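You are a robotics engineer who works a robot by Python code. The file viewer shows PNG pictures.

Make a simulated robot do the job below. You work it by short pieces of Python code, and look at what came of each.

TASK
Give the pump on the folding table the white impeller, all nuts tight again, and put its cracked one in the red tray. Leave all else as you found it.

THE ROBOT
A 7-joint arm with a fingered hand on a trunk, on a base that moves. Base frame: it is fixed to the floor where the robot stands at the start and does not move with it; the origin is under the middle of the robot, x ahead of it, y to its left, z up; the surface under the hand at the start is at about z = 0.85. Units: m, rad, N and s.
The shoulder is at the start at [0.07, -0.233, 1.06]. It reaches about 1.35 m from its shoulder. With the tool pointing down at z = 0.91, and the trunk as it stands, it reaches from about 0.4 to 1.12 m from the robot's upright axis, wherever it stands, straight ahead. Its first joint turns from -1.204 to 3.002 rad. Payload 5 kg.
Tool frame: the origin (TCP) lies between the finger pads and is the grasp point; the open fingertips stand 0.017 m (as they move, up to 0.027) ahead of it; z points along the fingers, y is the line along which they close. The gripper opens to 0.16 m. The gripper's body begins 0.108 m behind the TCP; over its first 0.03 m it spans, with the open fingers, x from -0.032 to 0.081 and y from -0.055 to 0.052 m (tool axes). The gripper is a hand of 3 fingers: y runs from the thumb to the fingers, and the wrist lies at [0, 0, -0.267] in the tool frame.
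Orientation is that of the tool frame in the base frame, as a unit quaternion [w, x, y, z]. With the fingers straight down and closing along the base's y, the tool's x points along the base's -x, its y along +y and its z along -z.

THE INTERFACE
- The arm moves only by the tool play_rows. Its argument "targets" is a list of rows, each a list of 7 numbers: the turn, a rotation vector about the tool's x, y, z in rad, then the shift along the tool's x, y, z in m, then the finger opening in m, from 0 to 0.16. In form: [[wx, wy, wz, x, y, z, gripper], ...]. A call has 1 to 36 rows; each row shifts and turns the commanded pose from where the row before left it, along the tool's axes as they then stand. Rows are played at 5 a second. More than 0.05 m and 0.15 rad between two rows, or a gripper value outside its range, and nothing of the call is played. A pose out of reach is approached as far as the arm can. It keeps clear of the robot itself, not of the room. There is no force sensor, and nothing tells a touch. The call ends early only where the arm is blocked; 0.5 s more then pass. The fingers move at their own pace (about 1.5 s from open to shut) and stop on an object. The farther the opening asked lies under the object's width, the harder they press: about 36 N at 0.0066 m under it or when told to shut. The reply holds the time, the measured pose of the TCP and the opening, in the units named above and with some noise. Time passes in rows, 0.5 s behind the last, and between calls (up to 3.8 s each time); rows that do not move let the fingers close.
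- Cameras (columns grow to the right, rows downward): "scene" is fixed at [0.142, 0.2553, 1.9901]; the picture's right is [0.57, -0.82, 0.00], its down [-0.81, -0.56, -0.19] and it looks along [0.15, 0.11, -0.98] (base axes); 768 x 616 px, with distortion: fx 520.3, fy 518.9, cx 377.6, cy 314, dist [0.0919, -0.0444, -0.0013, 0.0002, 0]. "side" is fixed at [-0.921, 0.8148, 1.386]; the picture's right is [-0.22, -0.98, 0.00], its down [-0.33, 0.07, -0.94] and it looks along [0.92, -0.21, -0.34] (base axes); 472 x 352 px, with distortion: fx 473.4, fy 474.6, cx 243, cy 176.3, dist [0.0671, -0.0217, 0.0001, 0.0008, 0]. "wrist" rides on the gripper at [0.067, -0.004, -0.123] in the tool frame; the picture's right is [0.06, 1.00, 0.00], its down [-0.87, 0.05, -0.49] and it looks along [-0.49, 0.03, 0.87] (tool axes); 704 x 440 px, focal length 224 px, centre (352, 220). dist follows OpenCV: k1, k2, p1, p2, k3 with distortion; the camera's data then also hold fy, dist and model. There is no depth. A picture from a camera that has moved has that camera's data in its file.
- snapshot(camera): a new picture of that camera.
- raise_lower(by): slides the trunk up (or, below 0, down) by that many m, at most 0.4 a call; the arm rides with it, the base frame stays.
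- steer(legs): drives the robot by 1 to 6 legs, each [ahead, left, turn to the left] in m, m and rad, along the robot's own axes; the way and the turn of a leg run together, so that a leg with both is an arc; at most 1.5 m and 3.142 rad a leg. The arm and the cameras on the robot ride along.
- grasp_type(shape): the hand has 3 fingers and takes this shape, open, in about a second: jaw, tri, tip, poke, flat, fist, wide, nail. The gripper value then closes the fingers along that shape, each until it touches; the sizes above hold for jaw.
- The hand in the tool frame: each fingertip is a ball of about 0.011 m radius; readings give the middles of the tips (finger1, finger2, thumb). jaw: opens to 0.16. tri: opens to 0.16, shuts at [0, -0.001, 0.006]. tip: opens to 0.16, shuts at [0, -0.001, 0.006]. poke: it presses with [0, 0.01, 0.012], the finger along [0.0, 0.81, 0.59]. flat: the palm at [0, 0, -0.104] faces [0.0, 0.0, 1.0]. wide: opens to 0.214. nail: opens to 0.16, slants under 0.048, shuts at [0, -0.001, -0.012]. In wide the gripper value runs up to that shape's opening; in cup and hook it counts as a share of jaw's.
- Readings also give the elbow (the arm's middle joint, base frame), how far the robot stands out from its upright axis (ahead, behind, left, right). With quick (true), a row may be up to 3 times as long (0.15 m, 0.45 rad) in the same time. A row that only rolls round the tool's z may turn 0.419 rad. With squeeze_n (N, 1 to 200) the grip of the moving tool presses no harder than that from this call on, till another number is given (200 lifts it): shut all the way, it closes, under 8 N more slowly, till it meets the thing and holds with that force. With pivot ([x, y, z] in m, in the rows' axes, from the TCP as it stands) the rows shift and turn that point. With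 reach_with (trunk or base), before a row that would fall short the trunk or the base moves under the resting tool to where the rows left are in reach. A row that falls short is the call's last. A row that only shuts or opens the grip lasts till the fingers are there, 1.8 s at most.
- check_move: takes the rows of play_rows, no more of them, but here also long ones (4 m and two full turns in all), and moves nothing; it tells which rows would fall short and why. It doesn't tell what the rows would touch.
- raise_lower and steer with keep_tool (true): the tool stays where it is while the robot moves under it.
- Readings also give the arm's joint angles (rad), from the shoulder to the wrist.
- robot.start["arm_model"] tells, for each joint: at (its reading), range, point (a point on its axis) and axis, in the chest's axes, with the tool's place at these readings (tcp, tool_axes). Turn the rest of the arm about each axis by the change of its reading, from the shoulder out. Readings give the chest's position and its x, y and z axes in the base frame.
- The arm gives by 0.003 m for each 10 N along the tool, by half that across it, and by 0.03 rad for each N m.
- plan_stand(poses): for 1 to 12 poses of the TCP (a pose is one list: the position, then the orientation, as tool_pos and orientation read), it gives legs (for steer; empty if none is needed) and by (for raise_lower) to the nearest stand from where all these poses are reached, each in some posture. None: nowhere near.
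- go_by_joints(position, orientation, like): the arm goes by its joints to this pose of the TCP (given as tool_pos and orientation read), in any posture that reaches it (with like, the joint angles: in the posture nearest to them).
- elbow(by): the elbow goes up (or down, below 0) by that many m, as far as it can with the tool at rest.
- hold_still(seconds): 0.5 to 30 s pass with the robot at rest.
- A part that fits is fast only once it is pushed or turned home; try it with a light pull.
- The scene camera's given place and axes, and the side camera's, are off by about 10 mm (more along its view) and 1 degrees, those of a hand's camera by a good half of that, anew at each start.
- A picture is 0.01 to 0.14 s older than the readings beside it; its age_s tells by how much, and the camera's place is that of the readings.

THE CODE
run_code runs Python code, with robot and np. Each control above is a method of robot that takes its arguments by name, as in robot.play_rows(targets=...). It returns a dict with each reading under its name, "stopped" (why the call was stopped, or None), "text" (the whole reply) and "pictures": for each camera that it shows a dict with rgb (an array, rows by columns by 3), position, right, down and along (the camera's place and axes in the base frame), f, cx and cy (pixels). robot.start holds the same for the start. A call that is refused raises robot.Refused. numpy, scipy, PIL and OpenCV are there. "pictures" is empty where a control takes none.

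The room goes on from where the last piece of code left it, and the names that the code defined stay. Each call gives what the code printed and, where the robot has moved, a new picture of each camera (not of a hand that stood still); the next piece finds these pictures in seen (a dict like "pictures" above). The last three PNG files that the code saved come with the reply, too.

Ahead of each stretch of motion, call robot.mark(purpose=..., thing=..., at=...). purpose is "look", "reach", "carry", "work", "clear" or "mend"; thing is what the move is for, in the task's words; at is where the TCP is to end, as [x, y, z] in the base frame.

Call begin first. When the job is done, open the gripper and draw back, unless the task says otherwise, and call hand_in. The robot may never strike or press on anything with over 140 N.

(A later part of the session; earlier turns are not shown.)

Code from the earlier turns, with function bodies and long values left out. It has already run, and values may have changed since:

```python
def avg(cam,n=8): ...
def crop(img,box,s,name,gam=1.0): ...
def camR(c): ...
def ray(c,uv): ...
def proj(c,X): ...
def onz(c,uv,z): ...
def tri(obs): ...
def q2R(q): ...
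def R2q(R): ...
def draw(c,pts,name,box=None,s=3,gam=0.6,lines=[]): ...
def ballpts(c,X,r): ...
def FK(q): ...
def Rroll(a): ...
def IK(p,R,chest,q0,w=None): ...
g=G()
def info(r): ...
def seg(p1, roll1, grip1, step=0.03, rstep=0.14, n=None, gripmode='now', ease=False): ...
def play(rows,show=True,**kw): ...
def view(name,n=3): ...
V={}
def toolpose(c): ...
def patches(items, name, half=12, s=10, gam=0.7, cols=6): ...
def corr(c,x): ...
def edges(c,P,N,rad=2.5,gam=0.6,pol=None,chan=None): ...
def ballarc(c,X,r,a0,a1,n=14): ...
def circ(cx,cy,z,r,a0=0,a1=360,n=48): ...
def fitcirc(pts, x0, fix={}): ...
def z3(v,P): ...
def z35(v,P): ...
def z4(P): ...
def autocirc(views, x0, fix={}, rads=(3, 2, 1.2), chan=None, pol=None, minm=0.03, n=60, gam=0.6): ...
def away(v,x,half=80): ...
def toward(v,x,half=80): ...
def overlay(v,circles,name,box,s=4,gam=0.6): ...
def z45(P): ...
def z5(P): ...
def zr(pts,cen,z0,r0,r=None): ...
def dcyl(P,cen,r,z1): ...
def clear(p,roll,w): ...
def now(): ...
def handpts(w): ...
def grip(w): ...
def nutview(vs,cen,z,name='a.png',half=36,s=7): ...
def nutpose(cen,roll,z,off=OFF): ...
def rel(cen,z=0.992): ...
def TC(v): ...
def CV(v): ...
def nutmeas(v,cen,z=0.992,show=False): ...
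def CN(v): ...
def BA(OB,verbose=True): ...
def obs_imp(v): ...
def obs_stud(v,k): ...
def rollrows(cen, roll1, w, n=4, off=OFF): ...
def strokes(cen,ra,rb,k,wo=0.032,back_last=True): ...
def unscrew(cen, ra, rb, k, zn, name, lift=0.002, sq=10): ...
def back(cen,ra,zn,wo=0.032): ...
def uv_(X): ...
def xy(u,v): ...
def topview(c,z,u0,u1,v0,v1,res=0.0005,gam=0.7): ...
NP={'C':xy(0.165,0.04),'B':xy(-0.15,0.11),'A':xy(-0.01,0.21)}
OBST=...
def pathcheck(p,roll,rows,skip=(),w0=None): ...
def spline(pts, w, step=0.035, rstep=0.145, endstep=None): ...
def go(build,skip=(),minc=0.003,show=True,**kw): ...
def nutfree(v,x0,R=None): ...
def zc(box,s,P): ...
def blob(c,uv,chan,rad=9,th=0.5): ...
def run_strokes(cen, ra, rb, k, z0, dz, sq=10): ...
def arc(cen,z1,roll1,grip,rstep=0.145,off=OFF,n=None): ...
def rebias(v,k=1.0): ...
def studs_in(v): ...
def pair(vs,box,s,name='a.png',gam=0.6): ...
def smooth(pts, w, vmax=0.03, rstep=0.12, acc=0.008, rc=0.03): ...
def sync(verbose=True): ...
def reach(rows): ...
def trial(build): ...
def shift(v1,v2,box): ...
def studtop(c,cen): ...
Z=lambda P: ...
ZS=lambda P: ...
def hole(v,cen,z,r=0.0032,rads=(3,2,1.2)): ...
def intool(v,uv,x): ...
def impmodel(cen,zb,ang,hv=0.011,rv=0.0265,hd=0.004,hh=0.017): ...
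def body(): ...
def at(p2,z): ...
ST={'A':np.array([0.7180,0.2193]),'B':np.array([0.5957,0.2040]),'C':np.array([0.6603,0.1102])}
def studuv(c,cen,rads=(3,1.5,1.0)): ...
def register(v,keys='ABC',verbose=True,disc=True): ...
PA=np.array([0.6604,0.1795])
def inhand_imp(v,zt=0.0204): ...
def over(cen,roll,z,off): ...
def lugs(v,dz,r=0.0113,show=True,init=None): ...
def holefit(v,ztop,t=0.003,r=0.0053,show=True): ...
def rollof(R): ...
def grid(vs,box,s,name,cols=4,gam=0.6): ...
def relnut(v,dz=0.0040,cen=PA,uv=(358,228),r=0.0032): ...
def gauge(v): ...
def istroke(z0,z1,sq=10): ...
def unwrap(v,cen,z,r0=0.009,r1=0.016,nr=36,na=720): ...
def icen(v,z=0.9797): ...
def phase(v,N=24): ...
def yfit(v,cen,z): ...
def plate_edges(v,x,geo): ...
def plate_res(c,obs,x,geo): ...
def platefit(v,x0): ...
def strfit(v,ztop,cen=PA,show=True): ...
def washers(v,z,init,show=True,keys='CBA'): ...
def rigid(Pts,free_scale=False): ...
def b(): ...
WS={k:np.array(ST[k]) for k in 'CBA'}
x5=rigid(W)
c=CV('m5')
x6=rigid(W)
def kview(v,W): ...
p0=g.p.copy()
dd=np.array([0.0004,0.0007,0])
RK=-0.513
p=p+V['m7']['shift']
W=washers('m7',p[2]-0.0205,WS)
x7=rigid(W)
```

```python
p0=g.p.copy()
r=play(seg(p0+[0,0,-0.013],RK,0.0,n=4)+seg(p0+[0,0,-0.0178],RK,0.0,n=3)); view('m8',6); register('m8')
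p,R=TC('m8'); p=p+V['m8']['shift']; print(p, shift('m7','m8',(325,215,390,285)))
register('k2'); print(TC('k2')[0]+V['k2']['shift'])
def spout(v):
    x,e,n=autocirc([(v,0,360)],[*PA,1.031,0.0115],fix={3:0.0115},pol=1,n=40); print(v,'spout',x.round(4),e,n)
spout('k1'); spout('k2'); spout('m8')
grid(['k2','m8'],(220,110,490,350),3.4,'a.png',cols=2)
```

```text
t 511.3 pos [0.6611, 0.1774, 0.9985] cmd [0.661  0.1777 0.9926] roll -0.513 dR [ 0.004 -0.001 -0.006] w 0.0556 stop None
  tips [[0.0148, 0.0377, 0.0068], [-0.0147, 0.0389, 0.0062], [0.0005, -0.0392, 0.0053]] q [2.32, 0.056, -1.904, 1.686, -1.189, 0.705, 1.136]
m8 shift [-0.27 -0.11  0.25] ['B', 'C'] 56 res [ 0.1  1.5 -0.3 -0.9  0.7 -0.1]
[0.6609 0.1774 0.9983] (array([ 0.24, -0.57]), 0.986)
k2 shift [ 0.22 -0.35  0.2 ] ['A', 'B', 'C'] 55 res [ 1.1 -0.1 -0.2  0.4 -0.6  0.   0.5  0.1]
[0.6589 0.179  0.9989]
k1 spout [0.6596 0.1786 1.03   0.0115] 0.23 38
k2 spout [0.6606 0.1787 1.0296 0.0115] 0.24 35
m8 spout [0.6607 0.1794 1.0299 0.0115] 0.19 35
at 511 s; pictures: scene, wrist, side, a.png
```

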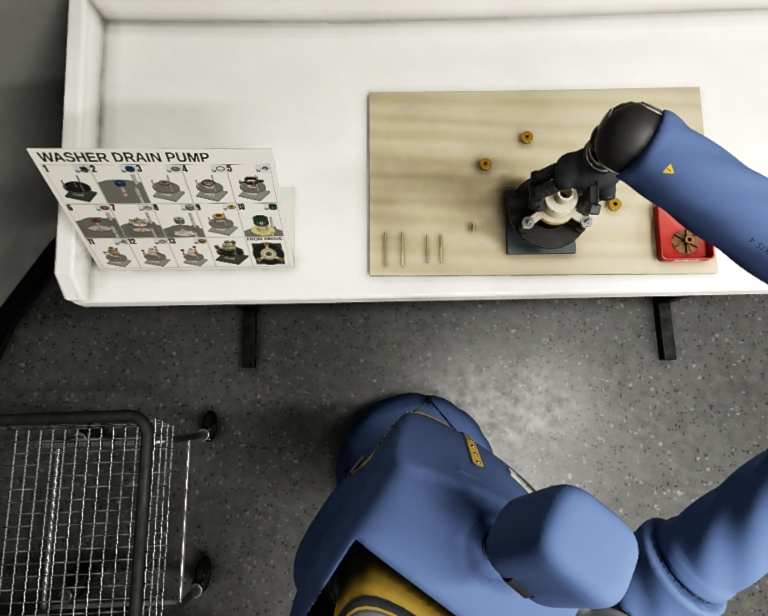

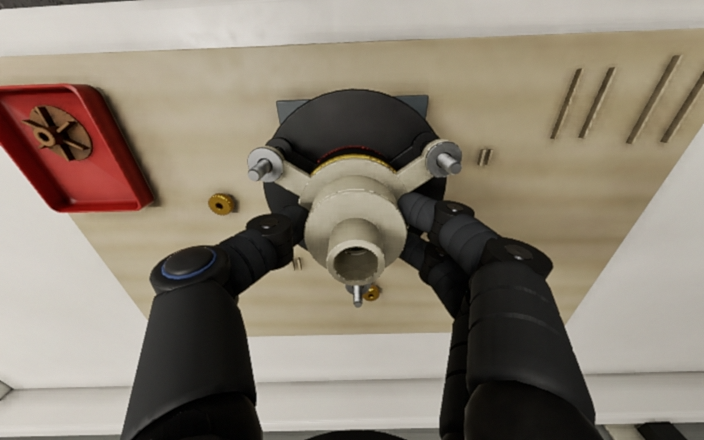

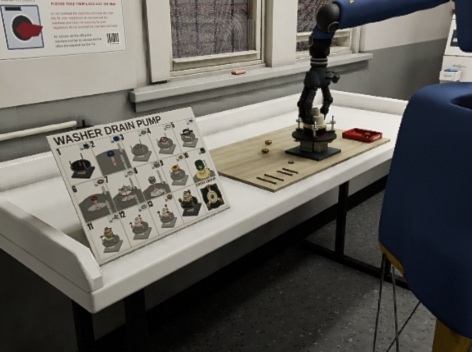

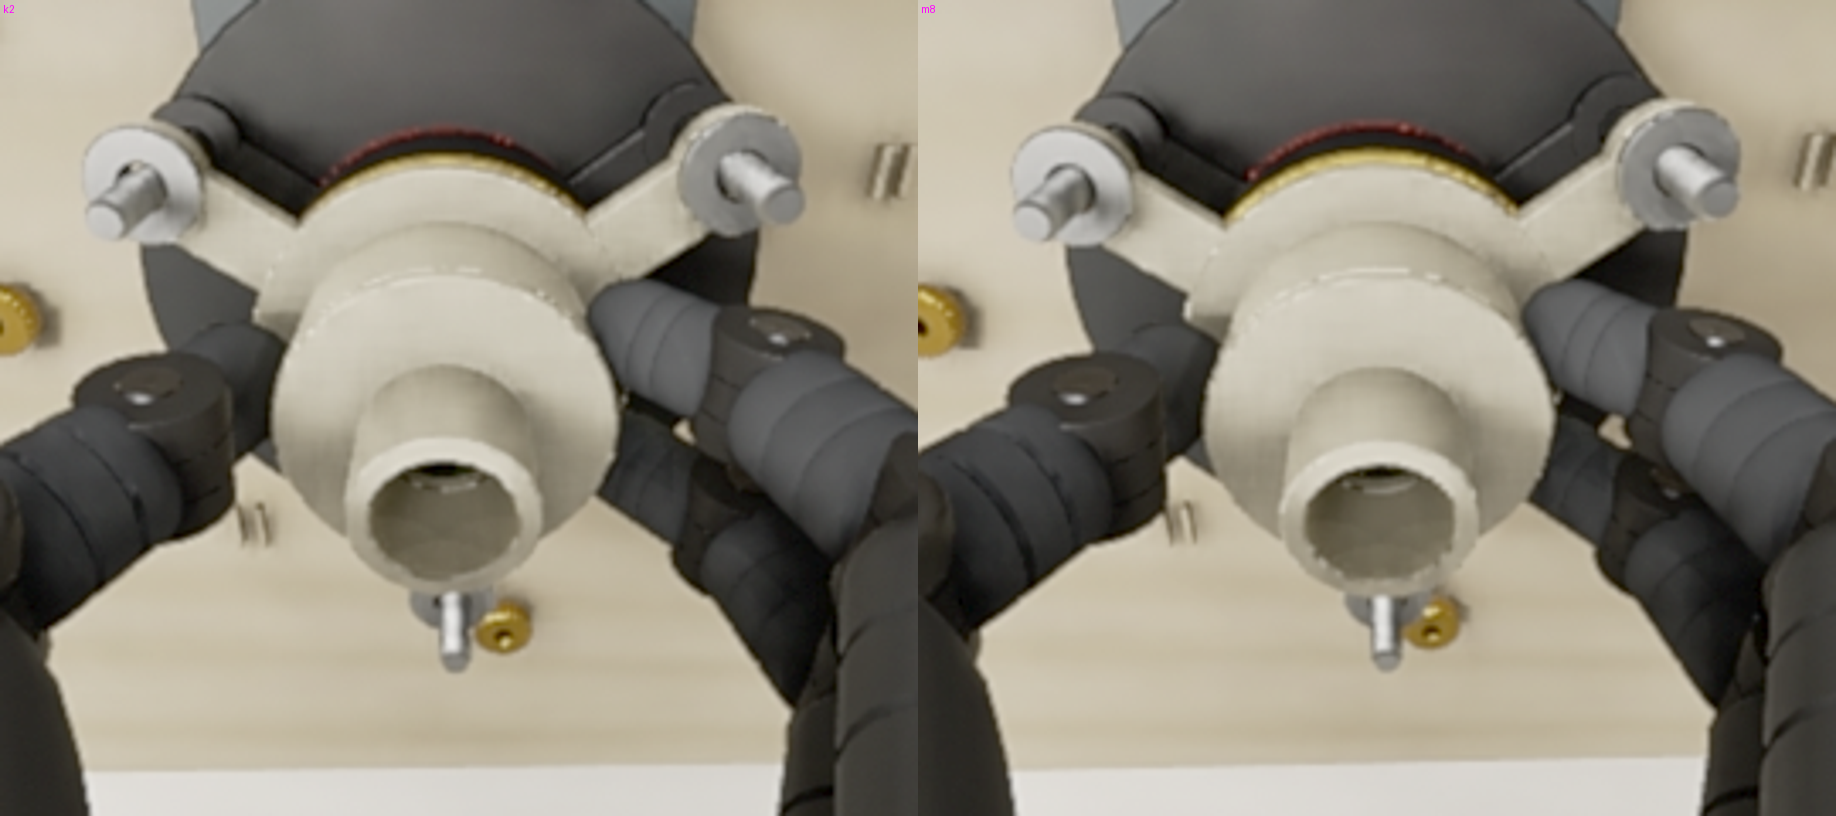

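```python
robot.mark(purpose='clear',thing='pump cover',at=[float(PA[0]),float(PA[1]),1.06])
r=play(seg(g.p+[0,0,-0.0012],RK,0.0,n=1)+grip(0.078))
view('m9',5); register('m9'); spout('m9')
OBST.pop('strainer',None); OBST.pop('collar',None); OBST.pop('inut',None)
OBST['dome']=(np.array(PA),0.032,1.005); OBST['spout']=(np.array(PA),0.0157,1.031); OBST['flange']=(np.array(PA),0.0427,0.975)
for k in 'ABC': OBST['lug'+k]=(np.array(ST[k]),0.012,0.978); OBST['nut'+k]=(np.array(NP[k]),0.0135,0.8725)
for v in ['b%d'%i for i in range(8)]+['a%d'%i for i in range(8)]+['c%d'%i for i in range(18)]:
    p,R=TC(v); rd=V[v]['read']; print(v,round(rd['t'],1),p.round(4),round(rollof(R),2),rd['gripper_width'],np.round(np.array(rd['fingertips'])*1000,1).tolist())
grid(['b%d'%i for i in range(8)]+['a%d'%i for i in range(8)],(290,170,420,280),1.85,'a.png',cols=8)
grid(['c%d'%i for i in range(18)],(290,170,420,280),2.4,'b.png',cols=6)
```

```text
t 512.7 pos [0.6607, 0.1779, 0.9972] cmd [0.661  0.1777 0.9914] roll -0.513 dR [ 0.004 -0.001 -0.004] w 0.0767 stop None
  tips [[0.0147, 0.0495, 0.0064], [-0.0154, 0.0491, 0.006], [0.0008, -0.0509, 0.0053]] q [2.318, 0.056, -1.904, 1.686, -1.187, 0.702, 1.134]
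m9 shift [-0.13  0.66  0.4 ] ['B', 'C'] 55 res [ 0.2  0.4 -0.1 -0.1  0.3 -0. ]
m9 spout [0.6605 0.1794 1.03   0.0115] 0.23 36
b0 169.1 [0.5959 0.2036 1.0182] 0.78 0.0324 [[15.1, 27.5, 6.7], [-15.2, 26.9, 7.0], [-0.3, -29.1, 5.2]]
b1 170.2 [0.5939 0.2032 0.9951] 0.78 0.0324 [[15.1, 27.5, 6.7], [-15.2, 26.9, 7.0], [-0.3, -29.1, 5.2]]
b2 172.9 [0.5957 0.202  0.9939] -0.5 0.0129 [[14.8, 14.3, 4.6], [-15.1, 17.8, 6.3], [-0.3, -17.5, 3.2]]
b3 185.4 [0.5936 0.2024 0.9957] 0.78 0.031 [[14.4, 25.9, 6.0], [-14.6, 26.6, 6.9], [0.5, -27.7, 4.2]]
b4 223.7 [0.5946 0.2032 1.0011] 0.78 0.0313 [[15.2, 25.7, 6.4], [-14.8, 26.2, 5.8], [0.6, -26.9, 5.8]]
b5 225.6 [0.5956 0.2014 1.0042] -0.5 0.0171 [[15.2, 18.6, 5.6], [-14.9, 18.7, 5.5], [-0.2, -21.4, 4.8]]
b6 229.8 [0.7081 0.3483 0.8834] -0.5 0.017 [[15.2, 18.6, 5.6], [-14.9, 18.7, 5.5], [-0.2, -21.4, 4.8]]
b7 231.0 [0.7077 0.3487 0.8832] -0.5 0.0315 [[14.9, 27.6, 7.5], [-15.1, 26.4, 6.3], [-0.3, -27.9, 5.2]]
a0 99.5 [0.7168 0.2152 1.0174] 0.27 0.0345 [[15.6, 28.7, 5.7], [-15.3, 26.9, 6.1], [-0.1, -29.0, 4.9]]
a1 100.6 [0.719  0.2174 0.9936] 0.25 0.0345 [[15.6, 28.7, 5.7], [-15.3, 26.9, 6.1], [-0.1, -29.0, 4.9]]
a2 103.4 [0.7225 0.2195 0.9945] -1.03 0.0155 [[15.3, 16.8, 4.4], [-16.1, 11.8, 4.3], [-0.1, -16.3, 3.3]]
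a3 116.6 [0.7192 0.2187 0.9952] 0.25 0.0312 [[14.7, 25.9, 6.6], [-15.4, 27.5, 5.7], [0.1, -28.2, 5.4]]
a4 158.2 [0.7182 0.2178 0.9985] 0.26 0.033 [[15.3, 25.6, 5.5], [-14.9, 25.6, 6.5], [-0.3, -28.0, 3.6]]
a5 160.5 [0.7198 0.2182 1.0034] -1.03 0.0181 [[14.7, 18.0, 6.3], [-15.2, 18.1, 5.9], [0.8, -21.0, 3.9]]
a6 164.3 [0.8135 0.3072 0.8804] -0.6 0.018 [[14.7, 18.0, 6.3], [-15.2, 18.1, 5.9], [0.8, -21.0, 3.9]]
a7 165.8 [0.8137 0.3057 0.8797] -0.6 0.0322 [[15.3, 23.4, 4.9], [-14.9, 24.5, 4.9], [0.3, -25.7, 3.6]]
c0 7.9 [0.6625 0.1115 0.9947] -1.11 0.0368 [[15.3, 28.6, 4.8], [-14.7, 28.9, 6.6], [0.6, -29.5, 5.4]]
c1 9.3 [0.6621 0.1122 0.9948] -1.11 0.0127 [[14.6, 16.4, 6.7], [-15.5, 11.7, 6.0], [-0.8, -22.2, 5.6]]
c2 12.0 [0.6611 0.1148 0.9953] -2.42 0.0066 [[14.6, 16.4, 6.7], [-15.4, -10.9, -1.9], [1.0, -15.7, 2.2]]
c3 13.5 [0.661  0.1135 0.9956] -2.42 0.0353 [[15.6, 28.0, 5.4], [-14.2, 29.5, 6.6], [-0.3, -29.2, 4.6]]
c4 15.8 [0.662  0.1086 0.9961] -1.15 0.0347 [[15.6, 28.0, 5.4], [-14.8, 27.6, 5.7], [-0.3, -29.2, 4.6]]
c5 17.3 [0.6615 0.1072 0.9935] -1.15 0.0184 [[14.5, 15.7, 6.4], [-14.8, 21.5, 6.8], [0.1, -22.0, 4.8]]
c6 19.5 [0.6661 0.1098 0.9938] -2.42 0.013 [[14.6, 4.2, 3.7], [-14.8, 15.8, 5.3], [0.8, -15.9, 2.8]]
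c7 23.1 [0.6619 0.1095 0.9929] -1.15 0.0347 [[14.6, 26.5, 6.1], [-14.6, 27.1, 7.9], [0.3, -29.0, 4.2]]
c8 34.9 [0.6619 0.1092 0.9929] -1.15 0.0326 [[14.6, 26.5, 6.1], [-15.4, 26.6, 6.3], [-0.5, -28.8, 5.4]]
c9 44.7 [0.6629 0.1095 0.993 ] -2.44 0.0164 [[14.6, 17.3, 5.8], [-16.4, 18.5, 5.9], [0.4, -21.5, 4.9]]
c10 47.1 [0.6627 0.109  0.9921] -1.14 0.0303 [[14.8, 27.2, 6.5], [-15.9, 27.5, 7.1], [0.2, -27.7, 5.2]]
c11 60.5 [0.6637 0.1109 0.996 ] -2.45 0.0115 [[15.0, 14.0, 5.8], [-15.0, 17.9, 6.2], [0.6, -20.2, 5.1]]
c12 72.0 [0.6626 0.1115 0.9964] -2.44 0.0182 [[15.3, 18.9, 6.9], [-15.0, 17.7, 6.3], [-1.0, -21.1, 4.7]]
c13 90.9 [0.6616 0.111  1.0005] -2.45 0.0169 [[15.4, 17.7, 5.6], [-14.5, 18.5, 5.8], [0.7, -19.9, 5.9]]
c14 92.1 [0.6624 0.1109 1.0272] -2.44 0.0168 [[15.1, 18.5, 6.8], [-14.5, 18.5, 5.8], [0.7, -19.9, 5.9]]
c15 94.8 [0.7892 0.0649 0.8872] -2.17 0.0168 [[15.1, 18.5, 6.8], [-14.5, 18.5, 5.8], [0.7, -19.9, 5.9]]
c16 95.3 [0.7883 0.0659 0.88  ] -2.17 0.017 [[14.6, 19.1, 5.8], [-14.5, 18.5, 5.8], [0.7, -19.9, 5.9]]
c17 96.8 [0.7879 0.065  0.8798] -2.17 0.0358 [[15.7, 26.9, 5.0], [-14.9, 28.3, 6.8], [-0.6, -25.6, 2.7]]
at 513 s; pictures: scene, wrist, side, a.png, b.png
```

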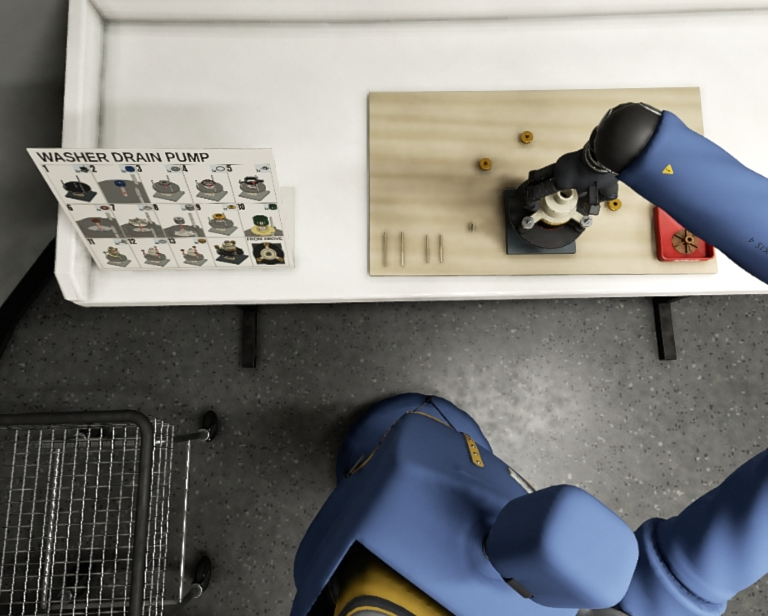

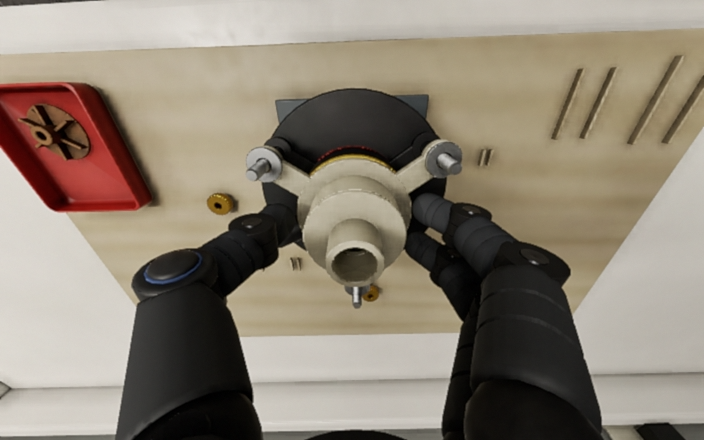

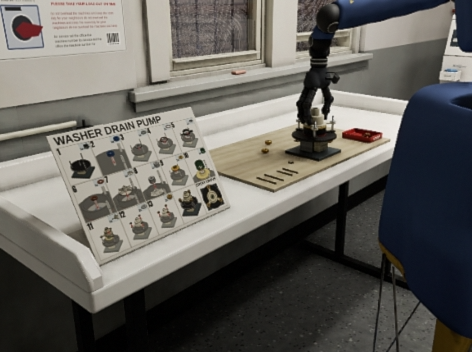

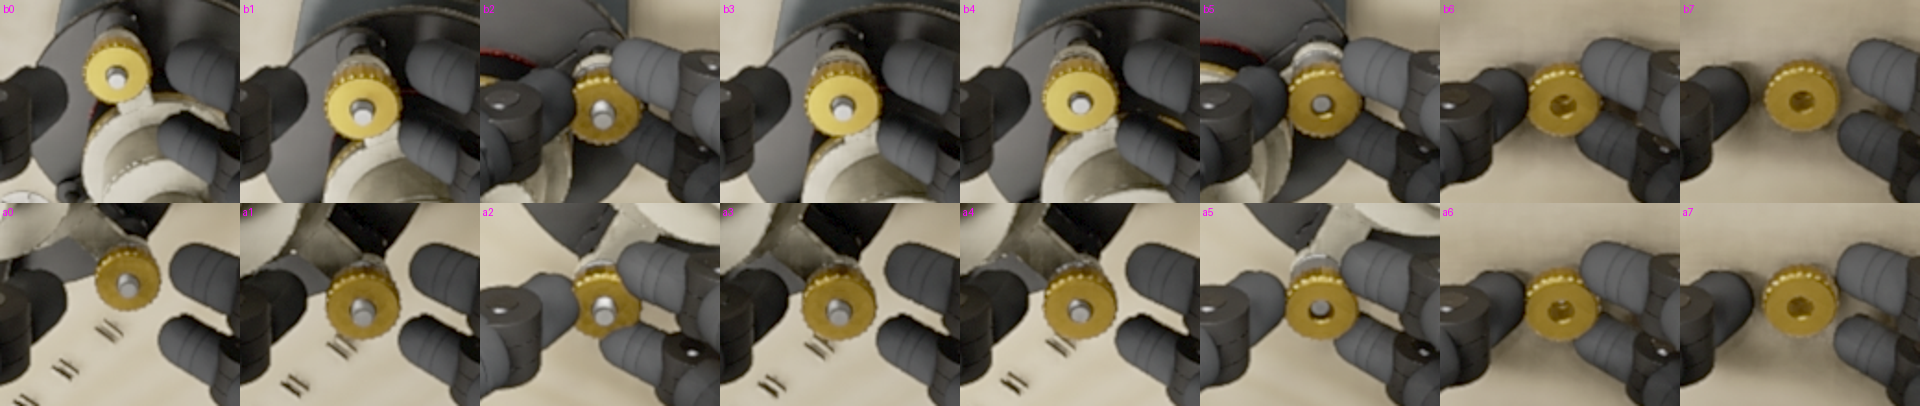

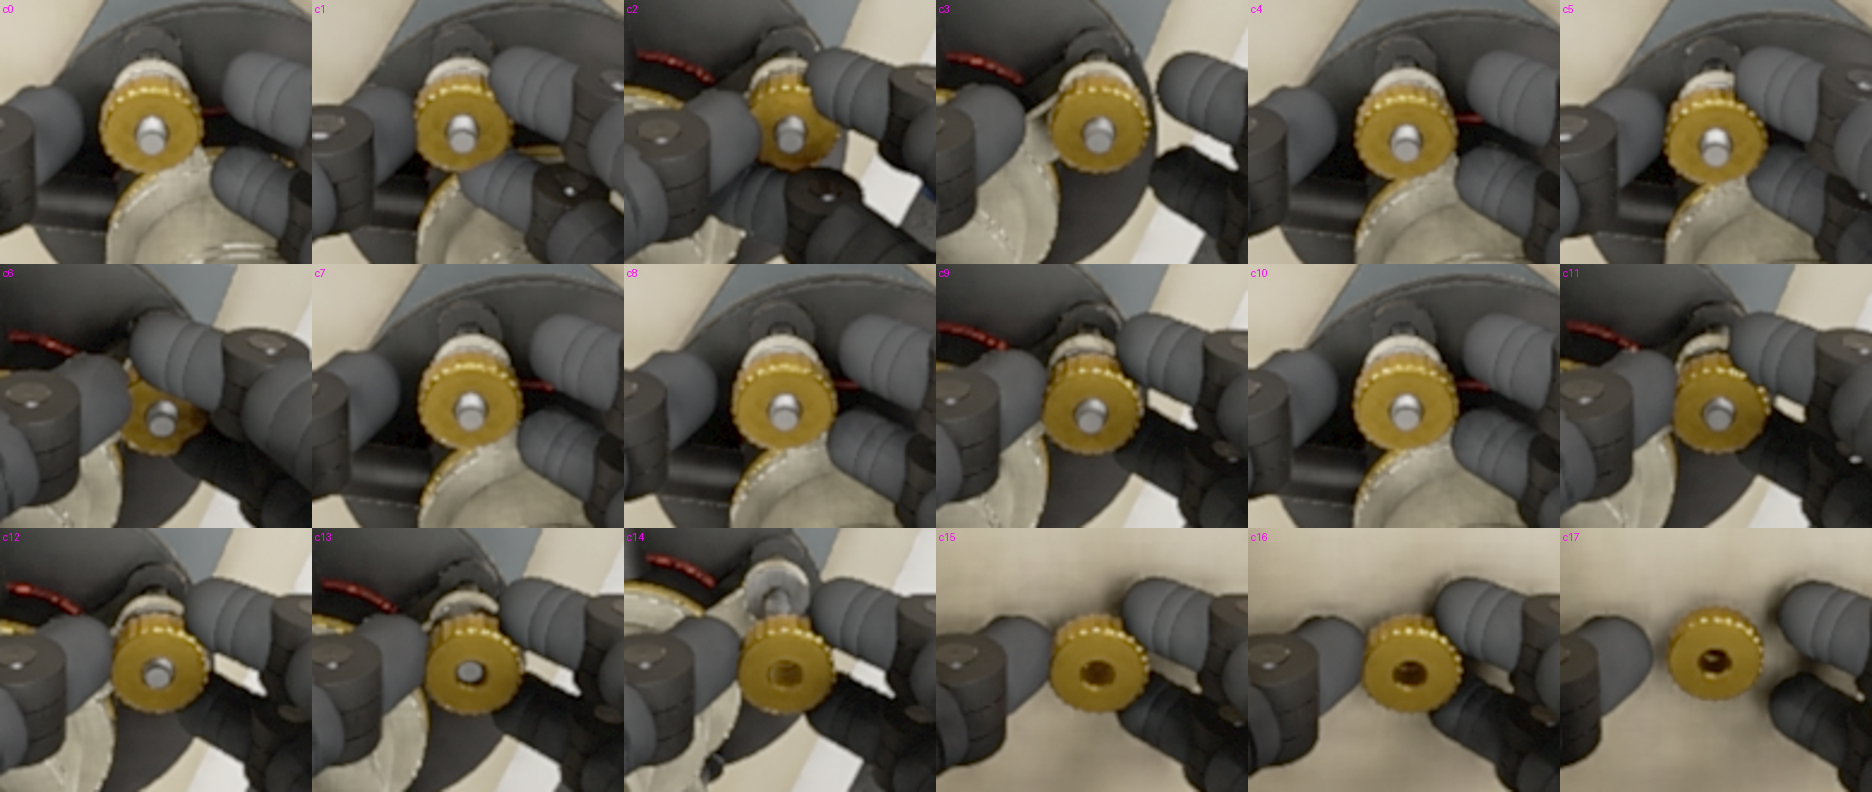

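```python
g.b=np.array([0.0,0.0,0.0056])
def tonut(k,roll,zup,w0,nopen=(3,8),zh=0.900):
    p0=g.p.copy(); r0=g.roll; cur=p0[:2]+g.b[:2]; N=np.array(NP[k])
    rows=smooth([(np.r_[p0[:2],zup-g.b[2]],r0),(at(cur+(N-cur)*0.6,zup-0.005),r0+(roll-r0)*0.65),(nutpose(N,roll,0.96),roll),(nutpose(N,roll,zh),roll)],w0,vmax=0.035,rstep=0.14,acc=0.009)
    for i,row in enumerate(rows): row[6]=float(np.interp(i,nopen,[w0,0.035]))
    g.grip=0.035
    return rows
robot.mark(purpose='reach',thing='brass nut',at=[float(NP['B'][0]),float(NP['B'][1]),0.879])
b=lambda: tonut('B',-0.5,1.068,0.078,(5,9))
rows=trial(b); ok,t=reach(rows); print(len(rows),ok,t,pathcheck(g.p,g.roll,rows))
GB=[1,0,-1]
def bnut(v,cen,z,fixz=True):
    c=CV(v); a=np.degrees(np.arctan2(cen[1]-c['position'][1],cen[0]-c['position'][0])); p,R=TC(v); p=p+V[v].get('shift',0)
    x,e,n=autocirc([(c,0,360)],[*cen,z,0.0042],fix={2:z},pol=1,n=28,rads=(3,2,1.2),minm=0.02)
    y,e2,n2=autocirc([(c,a-80,a+80)],[*x[:2],z,0.0133],fix={2:z,3:0.0133},chan=GB,pol=-1,n=60,rads=(3,2,1.2))
    print(v,'hole',x.round(4),e,n,'in tool',(R.T@(x[:3]-p)*1000).round(1),'| rim',y[:2].round(4),e2,n2,'in tool',(R.T@(y[:3]-p)*1000).round(1)); return x,y,R.T@(x[:3]-p)
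if ok:
    r=go(b,minc=0.002); view('B0',4); rebias('B0'); x,y,d=bnut('B0',NP['B'],0.8725)
    patches([(CV('B0'),proj(CV('B0'),x[:3])[0],'B0',np.vstack([proj(CV('B0'),circ(*x,n=16)),proj(CV('B0'),circ(*y,n=30))]))],'a.png',half=30,s=12)
```

```text
13 True every row is in reach
fingertips at the last pose, as now bent (base frame): [[0.674, 0.386, 0.893], [0.7, 0.4, 0.893], [0.734, 0.305, 0.894]] (np.float64(0.0073), 'dome', 0)
rows 13 clearance (np.float64(0.0073), 'dome', 0)
t 515.7 pos [0.7089, 0.353, 0.8968] cmd [0.7092 0.35   0.8944] roll -0.5 dR [-0.004 -0.001 -0.005] w 0.034 stop None
  tips [[0.0151, 0.028, 0.0062], [-0.0148, 0.0279, 0.0061], [0.0002, -0.0275, 0.004]] q [2.197, -0.295, -2.025, 1.304, -1.094, 0.737, 1.147]
bias mm [-0.2  2.1  2.3] tilt [-0.0042 -0.0003 -0.0066]
B0 hole [0.7066 0.3528 0.8725 0.0045] 0.3 28 in tool [ 1.7  1.9 24.2] | rim [0.7059 0.3526] 0.16 24 in tool [ 2.4  2.  24.2]
at 516 s; pictures: scene, wrist, side, a.png
```

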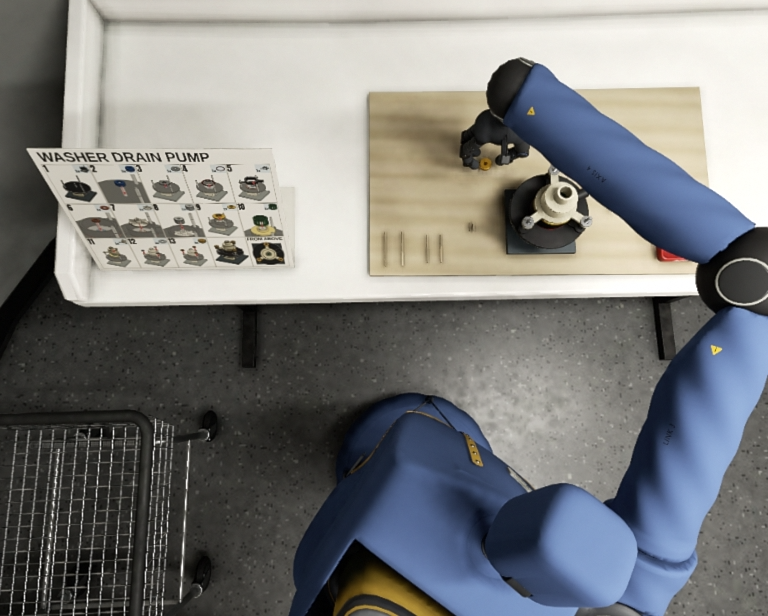

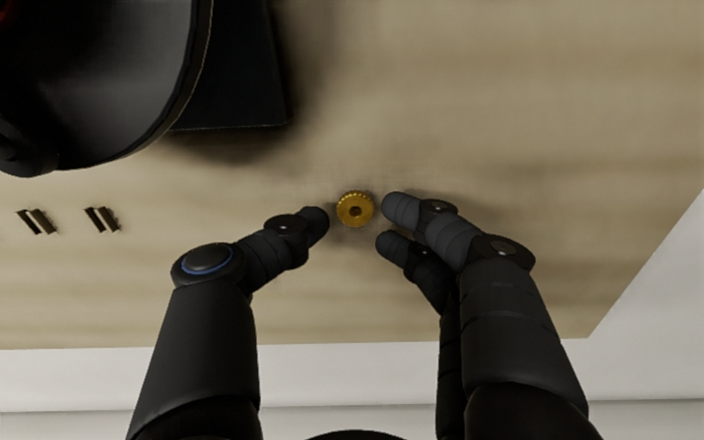

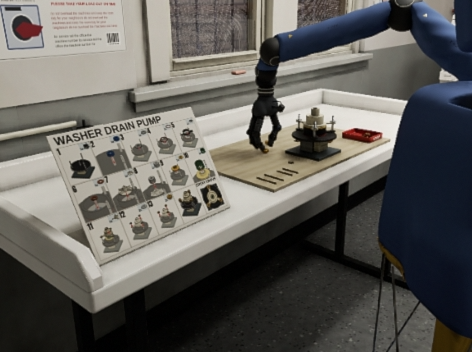

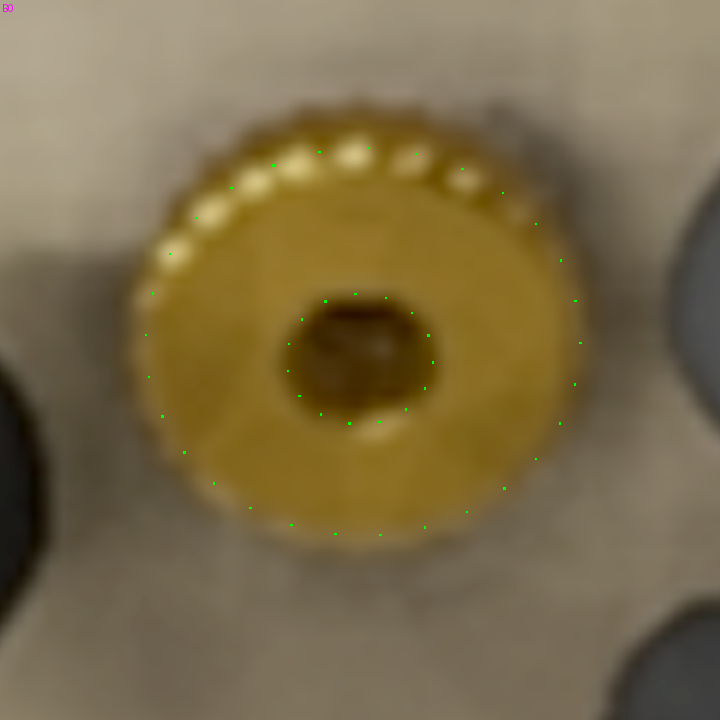

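```python
def down(d,w,fr=(0.5,0.85,1.0)):
    d=g.R@np.array(d); p0=g.p.copy(); rows=[]
    for f in fr: rows+=seg(p0+d*f,g.roll,w,n=1)
    return rows
NB=x[:2].copy()
r=play(down([0.0016,-0.0003,0.0178],0.035))
view('B1',4); x,y,d=bnut('B1',NB,0.8725)
p1=g.p.copy(); sync(); g.p=p1
grid(['b6','B1'],(290,170,420,280),6,'a.png',cols=2)
```

```text
t 516.6 pos [0.7095, 0.3492, 0.8807] cmd [0.708  0.3489 0.8766] roll -0.5 dR [-0.004  0.001 -0.009] w 0.0348 stop None
  tips [[0.0151, 0.028, 0.0062], [-0.0147, 0.0278, 0.0067], [-0.0002, -0.0287, 0.0057]] q [2.176, -0.29, -2.026, 1.316, -1.089, 0.71, 1.155]
B1 hole [0.7075 0.3521 0.8725 0.0046] 0.31 28 in tool [0.6 3.9 8.5] | rim [0.7068 0.3516] 0.21 24 in tool [1.4 3.8 8.5]
sync [0.7087 0.3488 0.8812] was [0.708  0.3489 0.8766]
at 517 s; pictures: scene, wrist, side, a.png
```

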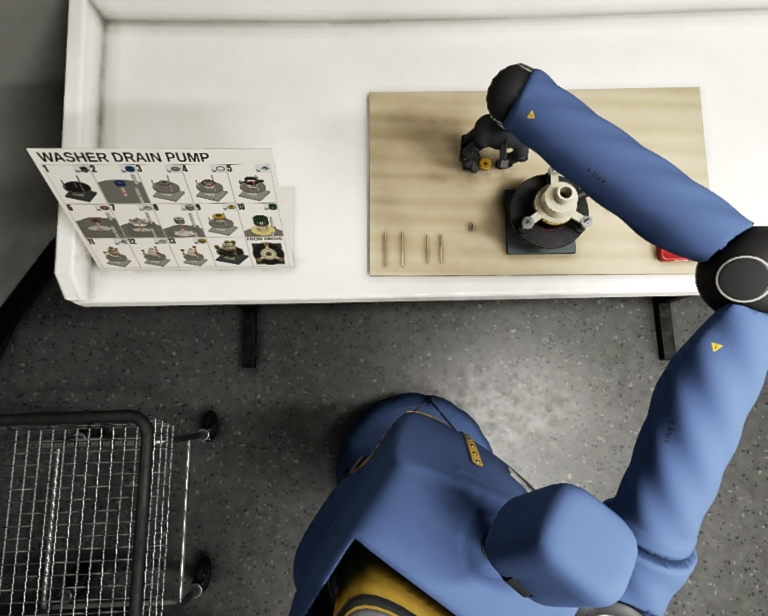

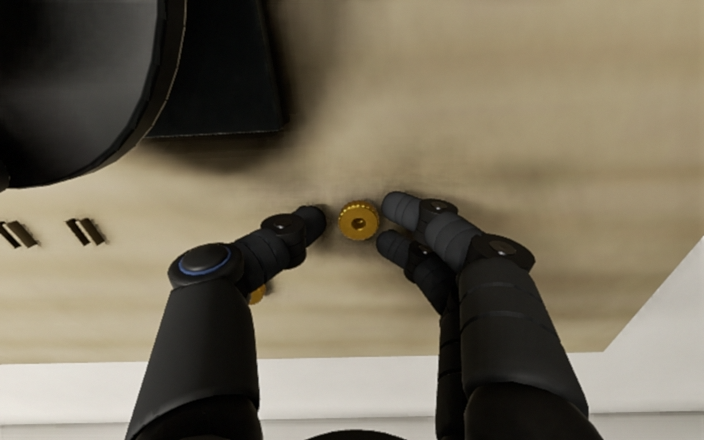

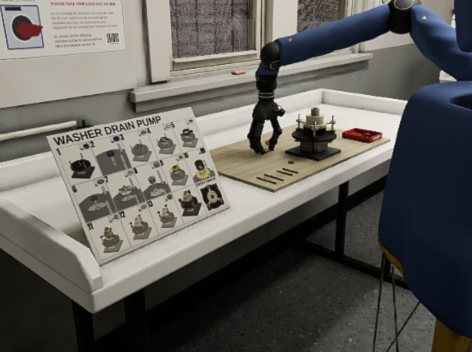

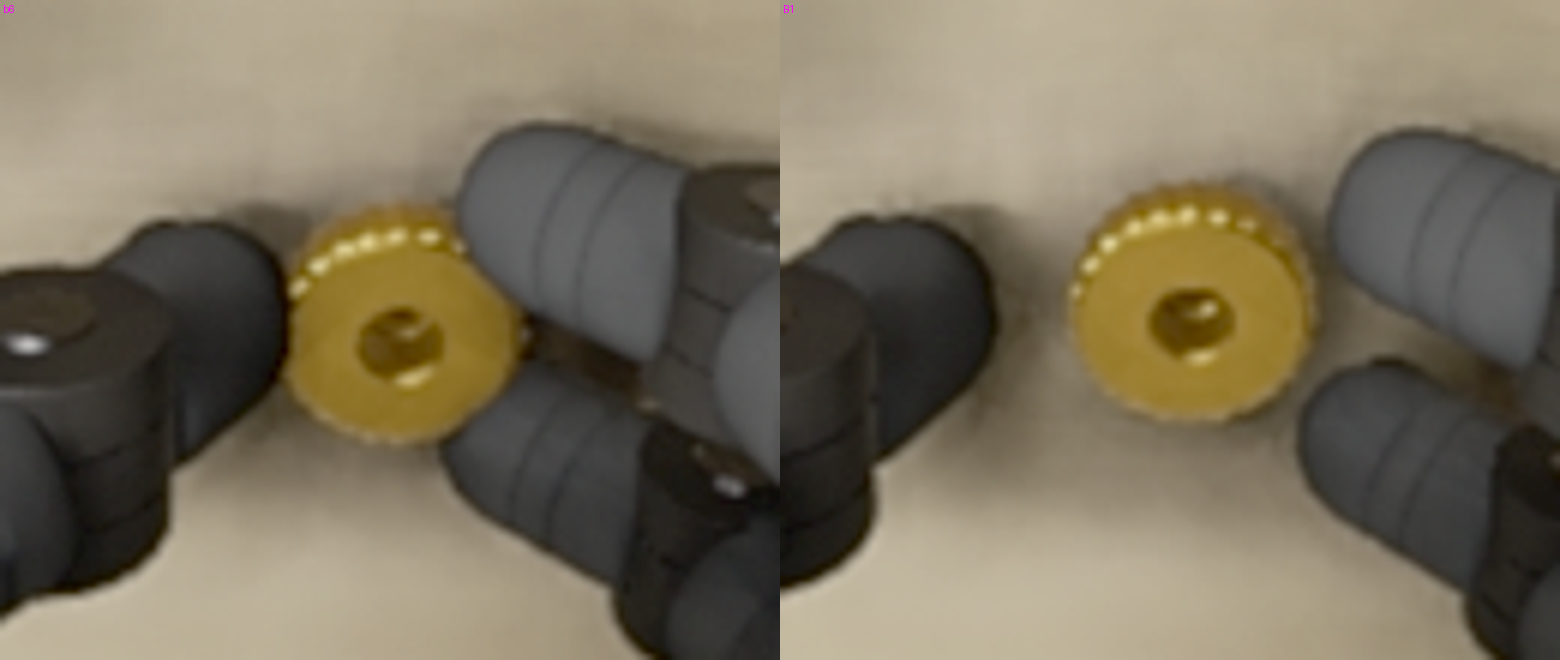

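```python
g.b=np.array([0.0007,0.0,0.0045])
r=play(down([0.0007,0.0016,0.0030],0.035,(1.0,)))
view('B2',3); x,y,d=bnut('B2',NB,0.8725)
robot.mark(purpose='carry',thing='brass nut',at=[float(ST['B'][0]),float(ST['B'][1]),0.999])
r=play(grip(0.0),squeeze_n=11)
view('B3',3); x,y,d=bnut('B3',NB,0.8725)
r=play(seg(g.p+[0,0,0.003],g.roll,0.0,n=1)+seg(g.p+[0,0,0.010],g.roll,0.0,n=1))
view('B4',4); print(shift('B3','B4',(345,212,368,238)))
grid(['b6','B3','B4'],(305,180,405,270),6,'a.png',cols=3)
```

```text
t 517.1 pos [0.7075, 0.3511, 0.8797] cmd [0.7066 0.35   0.8736] roll -0.5 dR [-0.004 -0.001 -0.009] w 0.0348 stop None
  tips [[0.016, 0.0265, 0.0064], [-0.0151, 0.0275, 0.0059], [0.0, -0.0302, 0.0054]] q [2.175, -0.291, -2.025, 1.316, -1.089, 0.707, 1.159]
B2 hole [0.7068 0.3528 0.8725 0.0046] 0.29 27 in tool [0.5 2.1 7.4] | rim [0.7059 0.3523] 0.24 26 in tool [1.6 2.1 7.4]
t 517.8 pos [0.7083, 0.3516, 0.8812] cmd [0.7066 0.35   0.8736] roll -0.5 dR [-0.007 -0.004 -0.011] w 0.0231 stop None
  tips [[0.0148, 0.0209, 0.0057], [-0.0149, 0.0195, 0.0067], [-0.0005, -0.0247, 0.0052]] q [2.176, -0.295, -2.026, 1.314, -1.093, 0.709, 1.157]
B3 hole [0.7076 0.3529 0.8725 0.0047] 0.34 27 in tool [-0.   2.3  8. ] | rim [0.7064 0.3531] 0.51 19 in tool [0.9 3.1 8. ]
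t 518.7 pos [0.7078, 0.3502, 0.8912] cmd [0.7066 0.35   0.8866] roll -0.5 dR [-0.003 -0.003 -0.011] w 0.0193 stop None
  tips [[0.015, 0.0191, 0.0069], [-0.0153, 0.0164, 0.006], [-0.0003, -0.0209, 0.0042]] q [2.187, -0.288, -2.018, 1.314, -1.1, 0.719, 1.152]
(array([-0.8 ,  0.81]), 0.907)
at 519 s; pictures: scene, wrist, side, a.png
```

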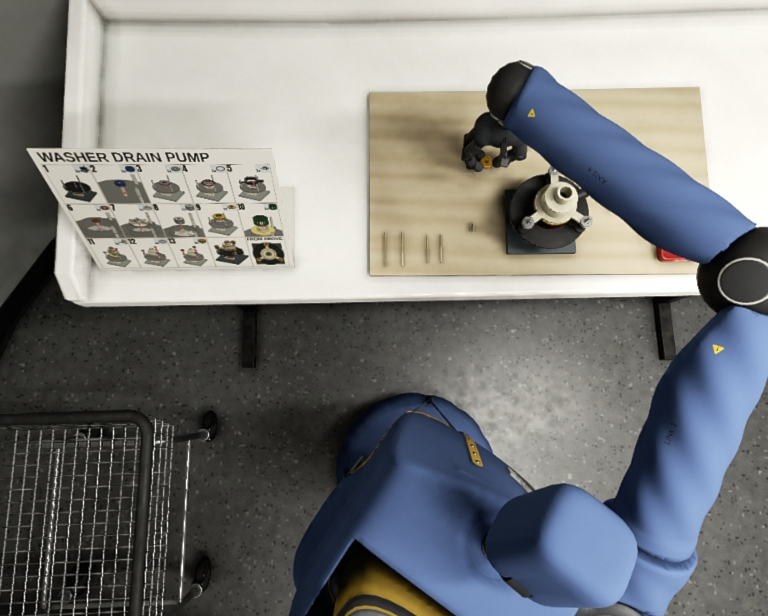

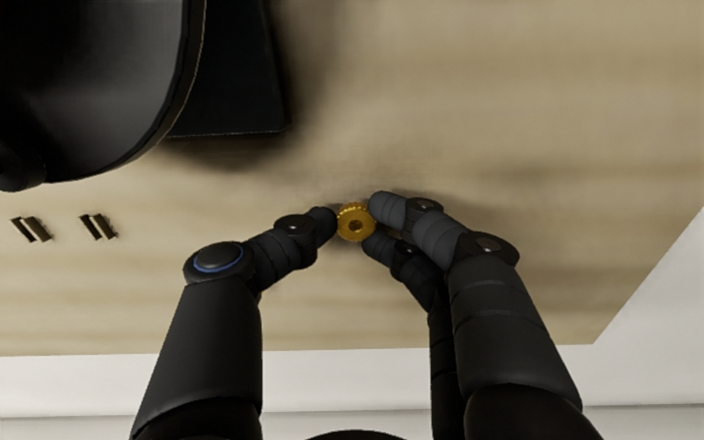

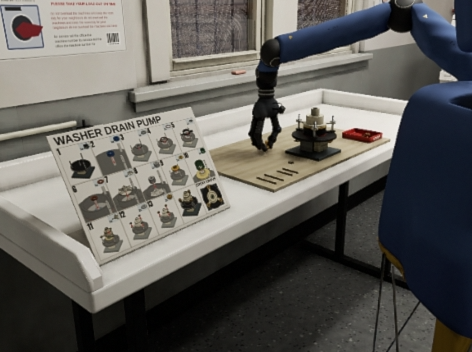

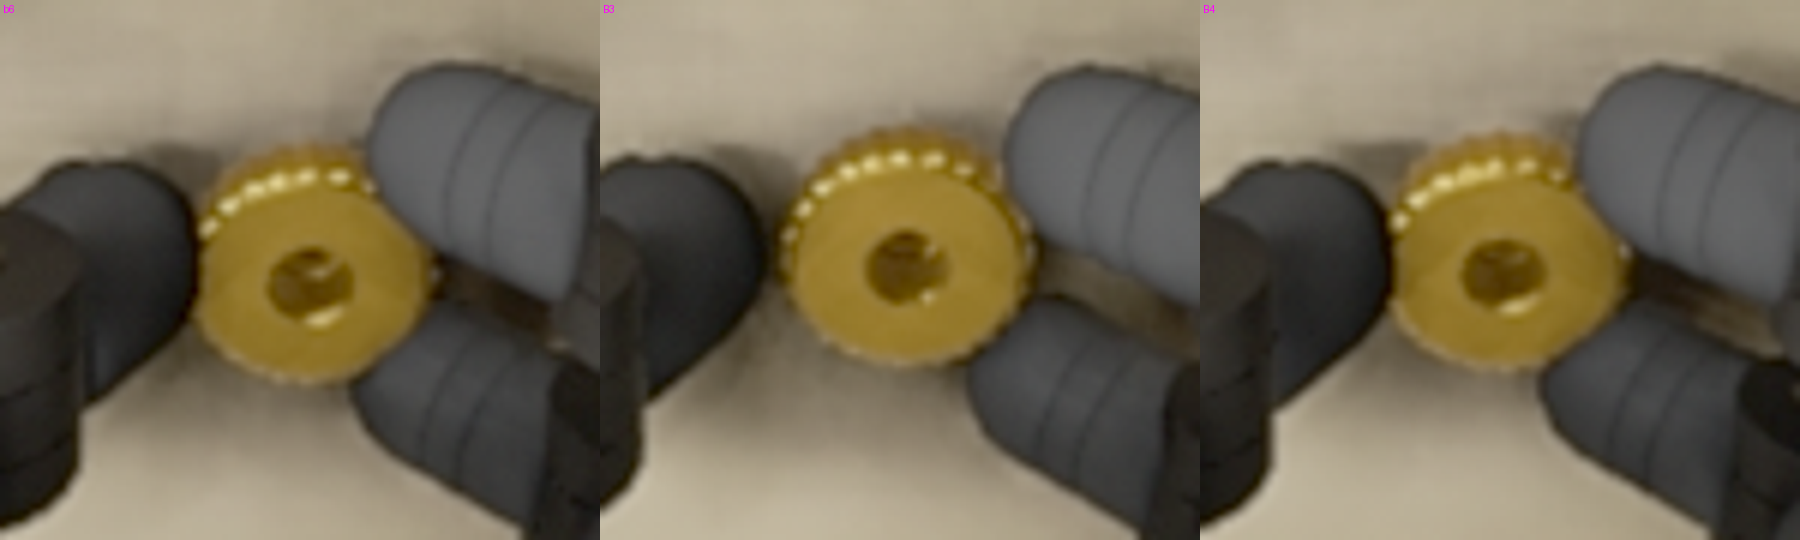

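```python
OBST.pop('nutB',None)
p,R=TC('B4'); x,y,d=bnut('B4',NB,p[2]-0.0075); NO=d[:2].copy()
g.b=np.array([0.0,0.0,0.0046])
def tostud(k,roll,off,zh=1.024,zup=1.048,side=None):
    p0=g.p.copy(); r0=g.roll; cur=p0[:2]+g.b[:2]; S=np.array(ST[k]); mid=cur+(S-cur)*0.42
    if side is not None: mid=mid+side
    return smooth([(p0+[0,0,0.07],r0),(at(mid,zup),r0+(roll-r0)*0.7),(over(S,roll,zup+0.002,off),roll),(over(S,roll,zh,off),roll)],0.0,vmax=0.028,rstep=0.13,acc=0.006)
b=lambda: tostud('B',-0.5,NO,side=np.array([-0.02,0.01]))
rows=trial(b); ok,t=reach(rows); print(len(rows),ok,t,pathcheck(g.p,g.roll,rows))
if ok:
    r=go(b); view('B5',6); rebias('B5'); register('B5',keys='CA')
    print(shift('B4','B5',(345,212,368,238)))
    p,R=TC('B5'); x,y,d=bnut('B5',ST['B'],p[2]+V['B5']['shift'][2]-0.0075); print('hole off stud, tool mm',(R.T@np.r_[x[:2]-ST['B'],0]*1000).round(2))
    overlay('B5',[[*ST['B'],0.9975,0.004],[*ST['B'],0.978,0.011],[*ST['B'],0.978,0.004],[*ST['B'],x[2],0.0045],[*ST['B'],x[2],0.0135]],'a.png',(320,175,395,255),12,0.8)
```

```text
B4 hole [0.7068 0.3518 0.8833 0.0045] 0.32 28 in tool [-0.4  1.8  7.5] | rim [0.7057 0.3519] 0.28 25 in tool [0.5 2.5 7.5]
15 True every row is in reach
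fingertips at the last pose, as now bent (base frame): [[0.574, 0.212, 1.018], [0.601, 0.225, 1.018], [0.606, 0.184, 1.02]] (np.float64(0.0154), 'dome', 14)
rows 15 clearance (np.float64(0.0154), 'dome', 14)
t 522.5 pos [0.5965, 0.2032, 1.025] cmd [0.5961 0.2021 1.0194] roll -0.5 dR [-0.003 -0.003 -0.011] w 0.0193 stop None
  tips [[0.015, 0.0191, 0.0069], [-0.0153, 0.0164, 0.006], [-0.0003, -0.0209, 0.0042]] q [2.379, 0.037, -1.838, 1.758, -1.173, 0.745, 1.272]
bias mm [1.  0.8 5.8] tilt [-0.0037 -0.0015 -0.0103]
B5 shift [ 0.09  0.29 -1.1 ] ['C'] 62 res [ 0.8 -0.6 -3.1  0.5]
(array([-0.06,  0.08]), 0.953)
B5 hole [0.5965 0.2051 1.0166 0.0045] 0.36 28 in tool [-0.4  2.   7.5] | rim [0.5958 0.2051] 0.41 22 in tool [0.2 2.4 7.5]
hole off stud, tool mm [-1.45  0.58 -0.  ]
at 523 s; pictures: scene, wrist, side, a.png
```

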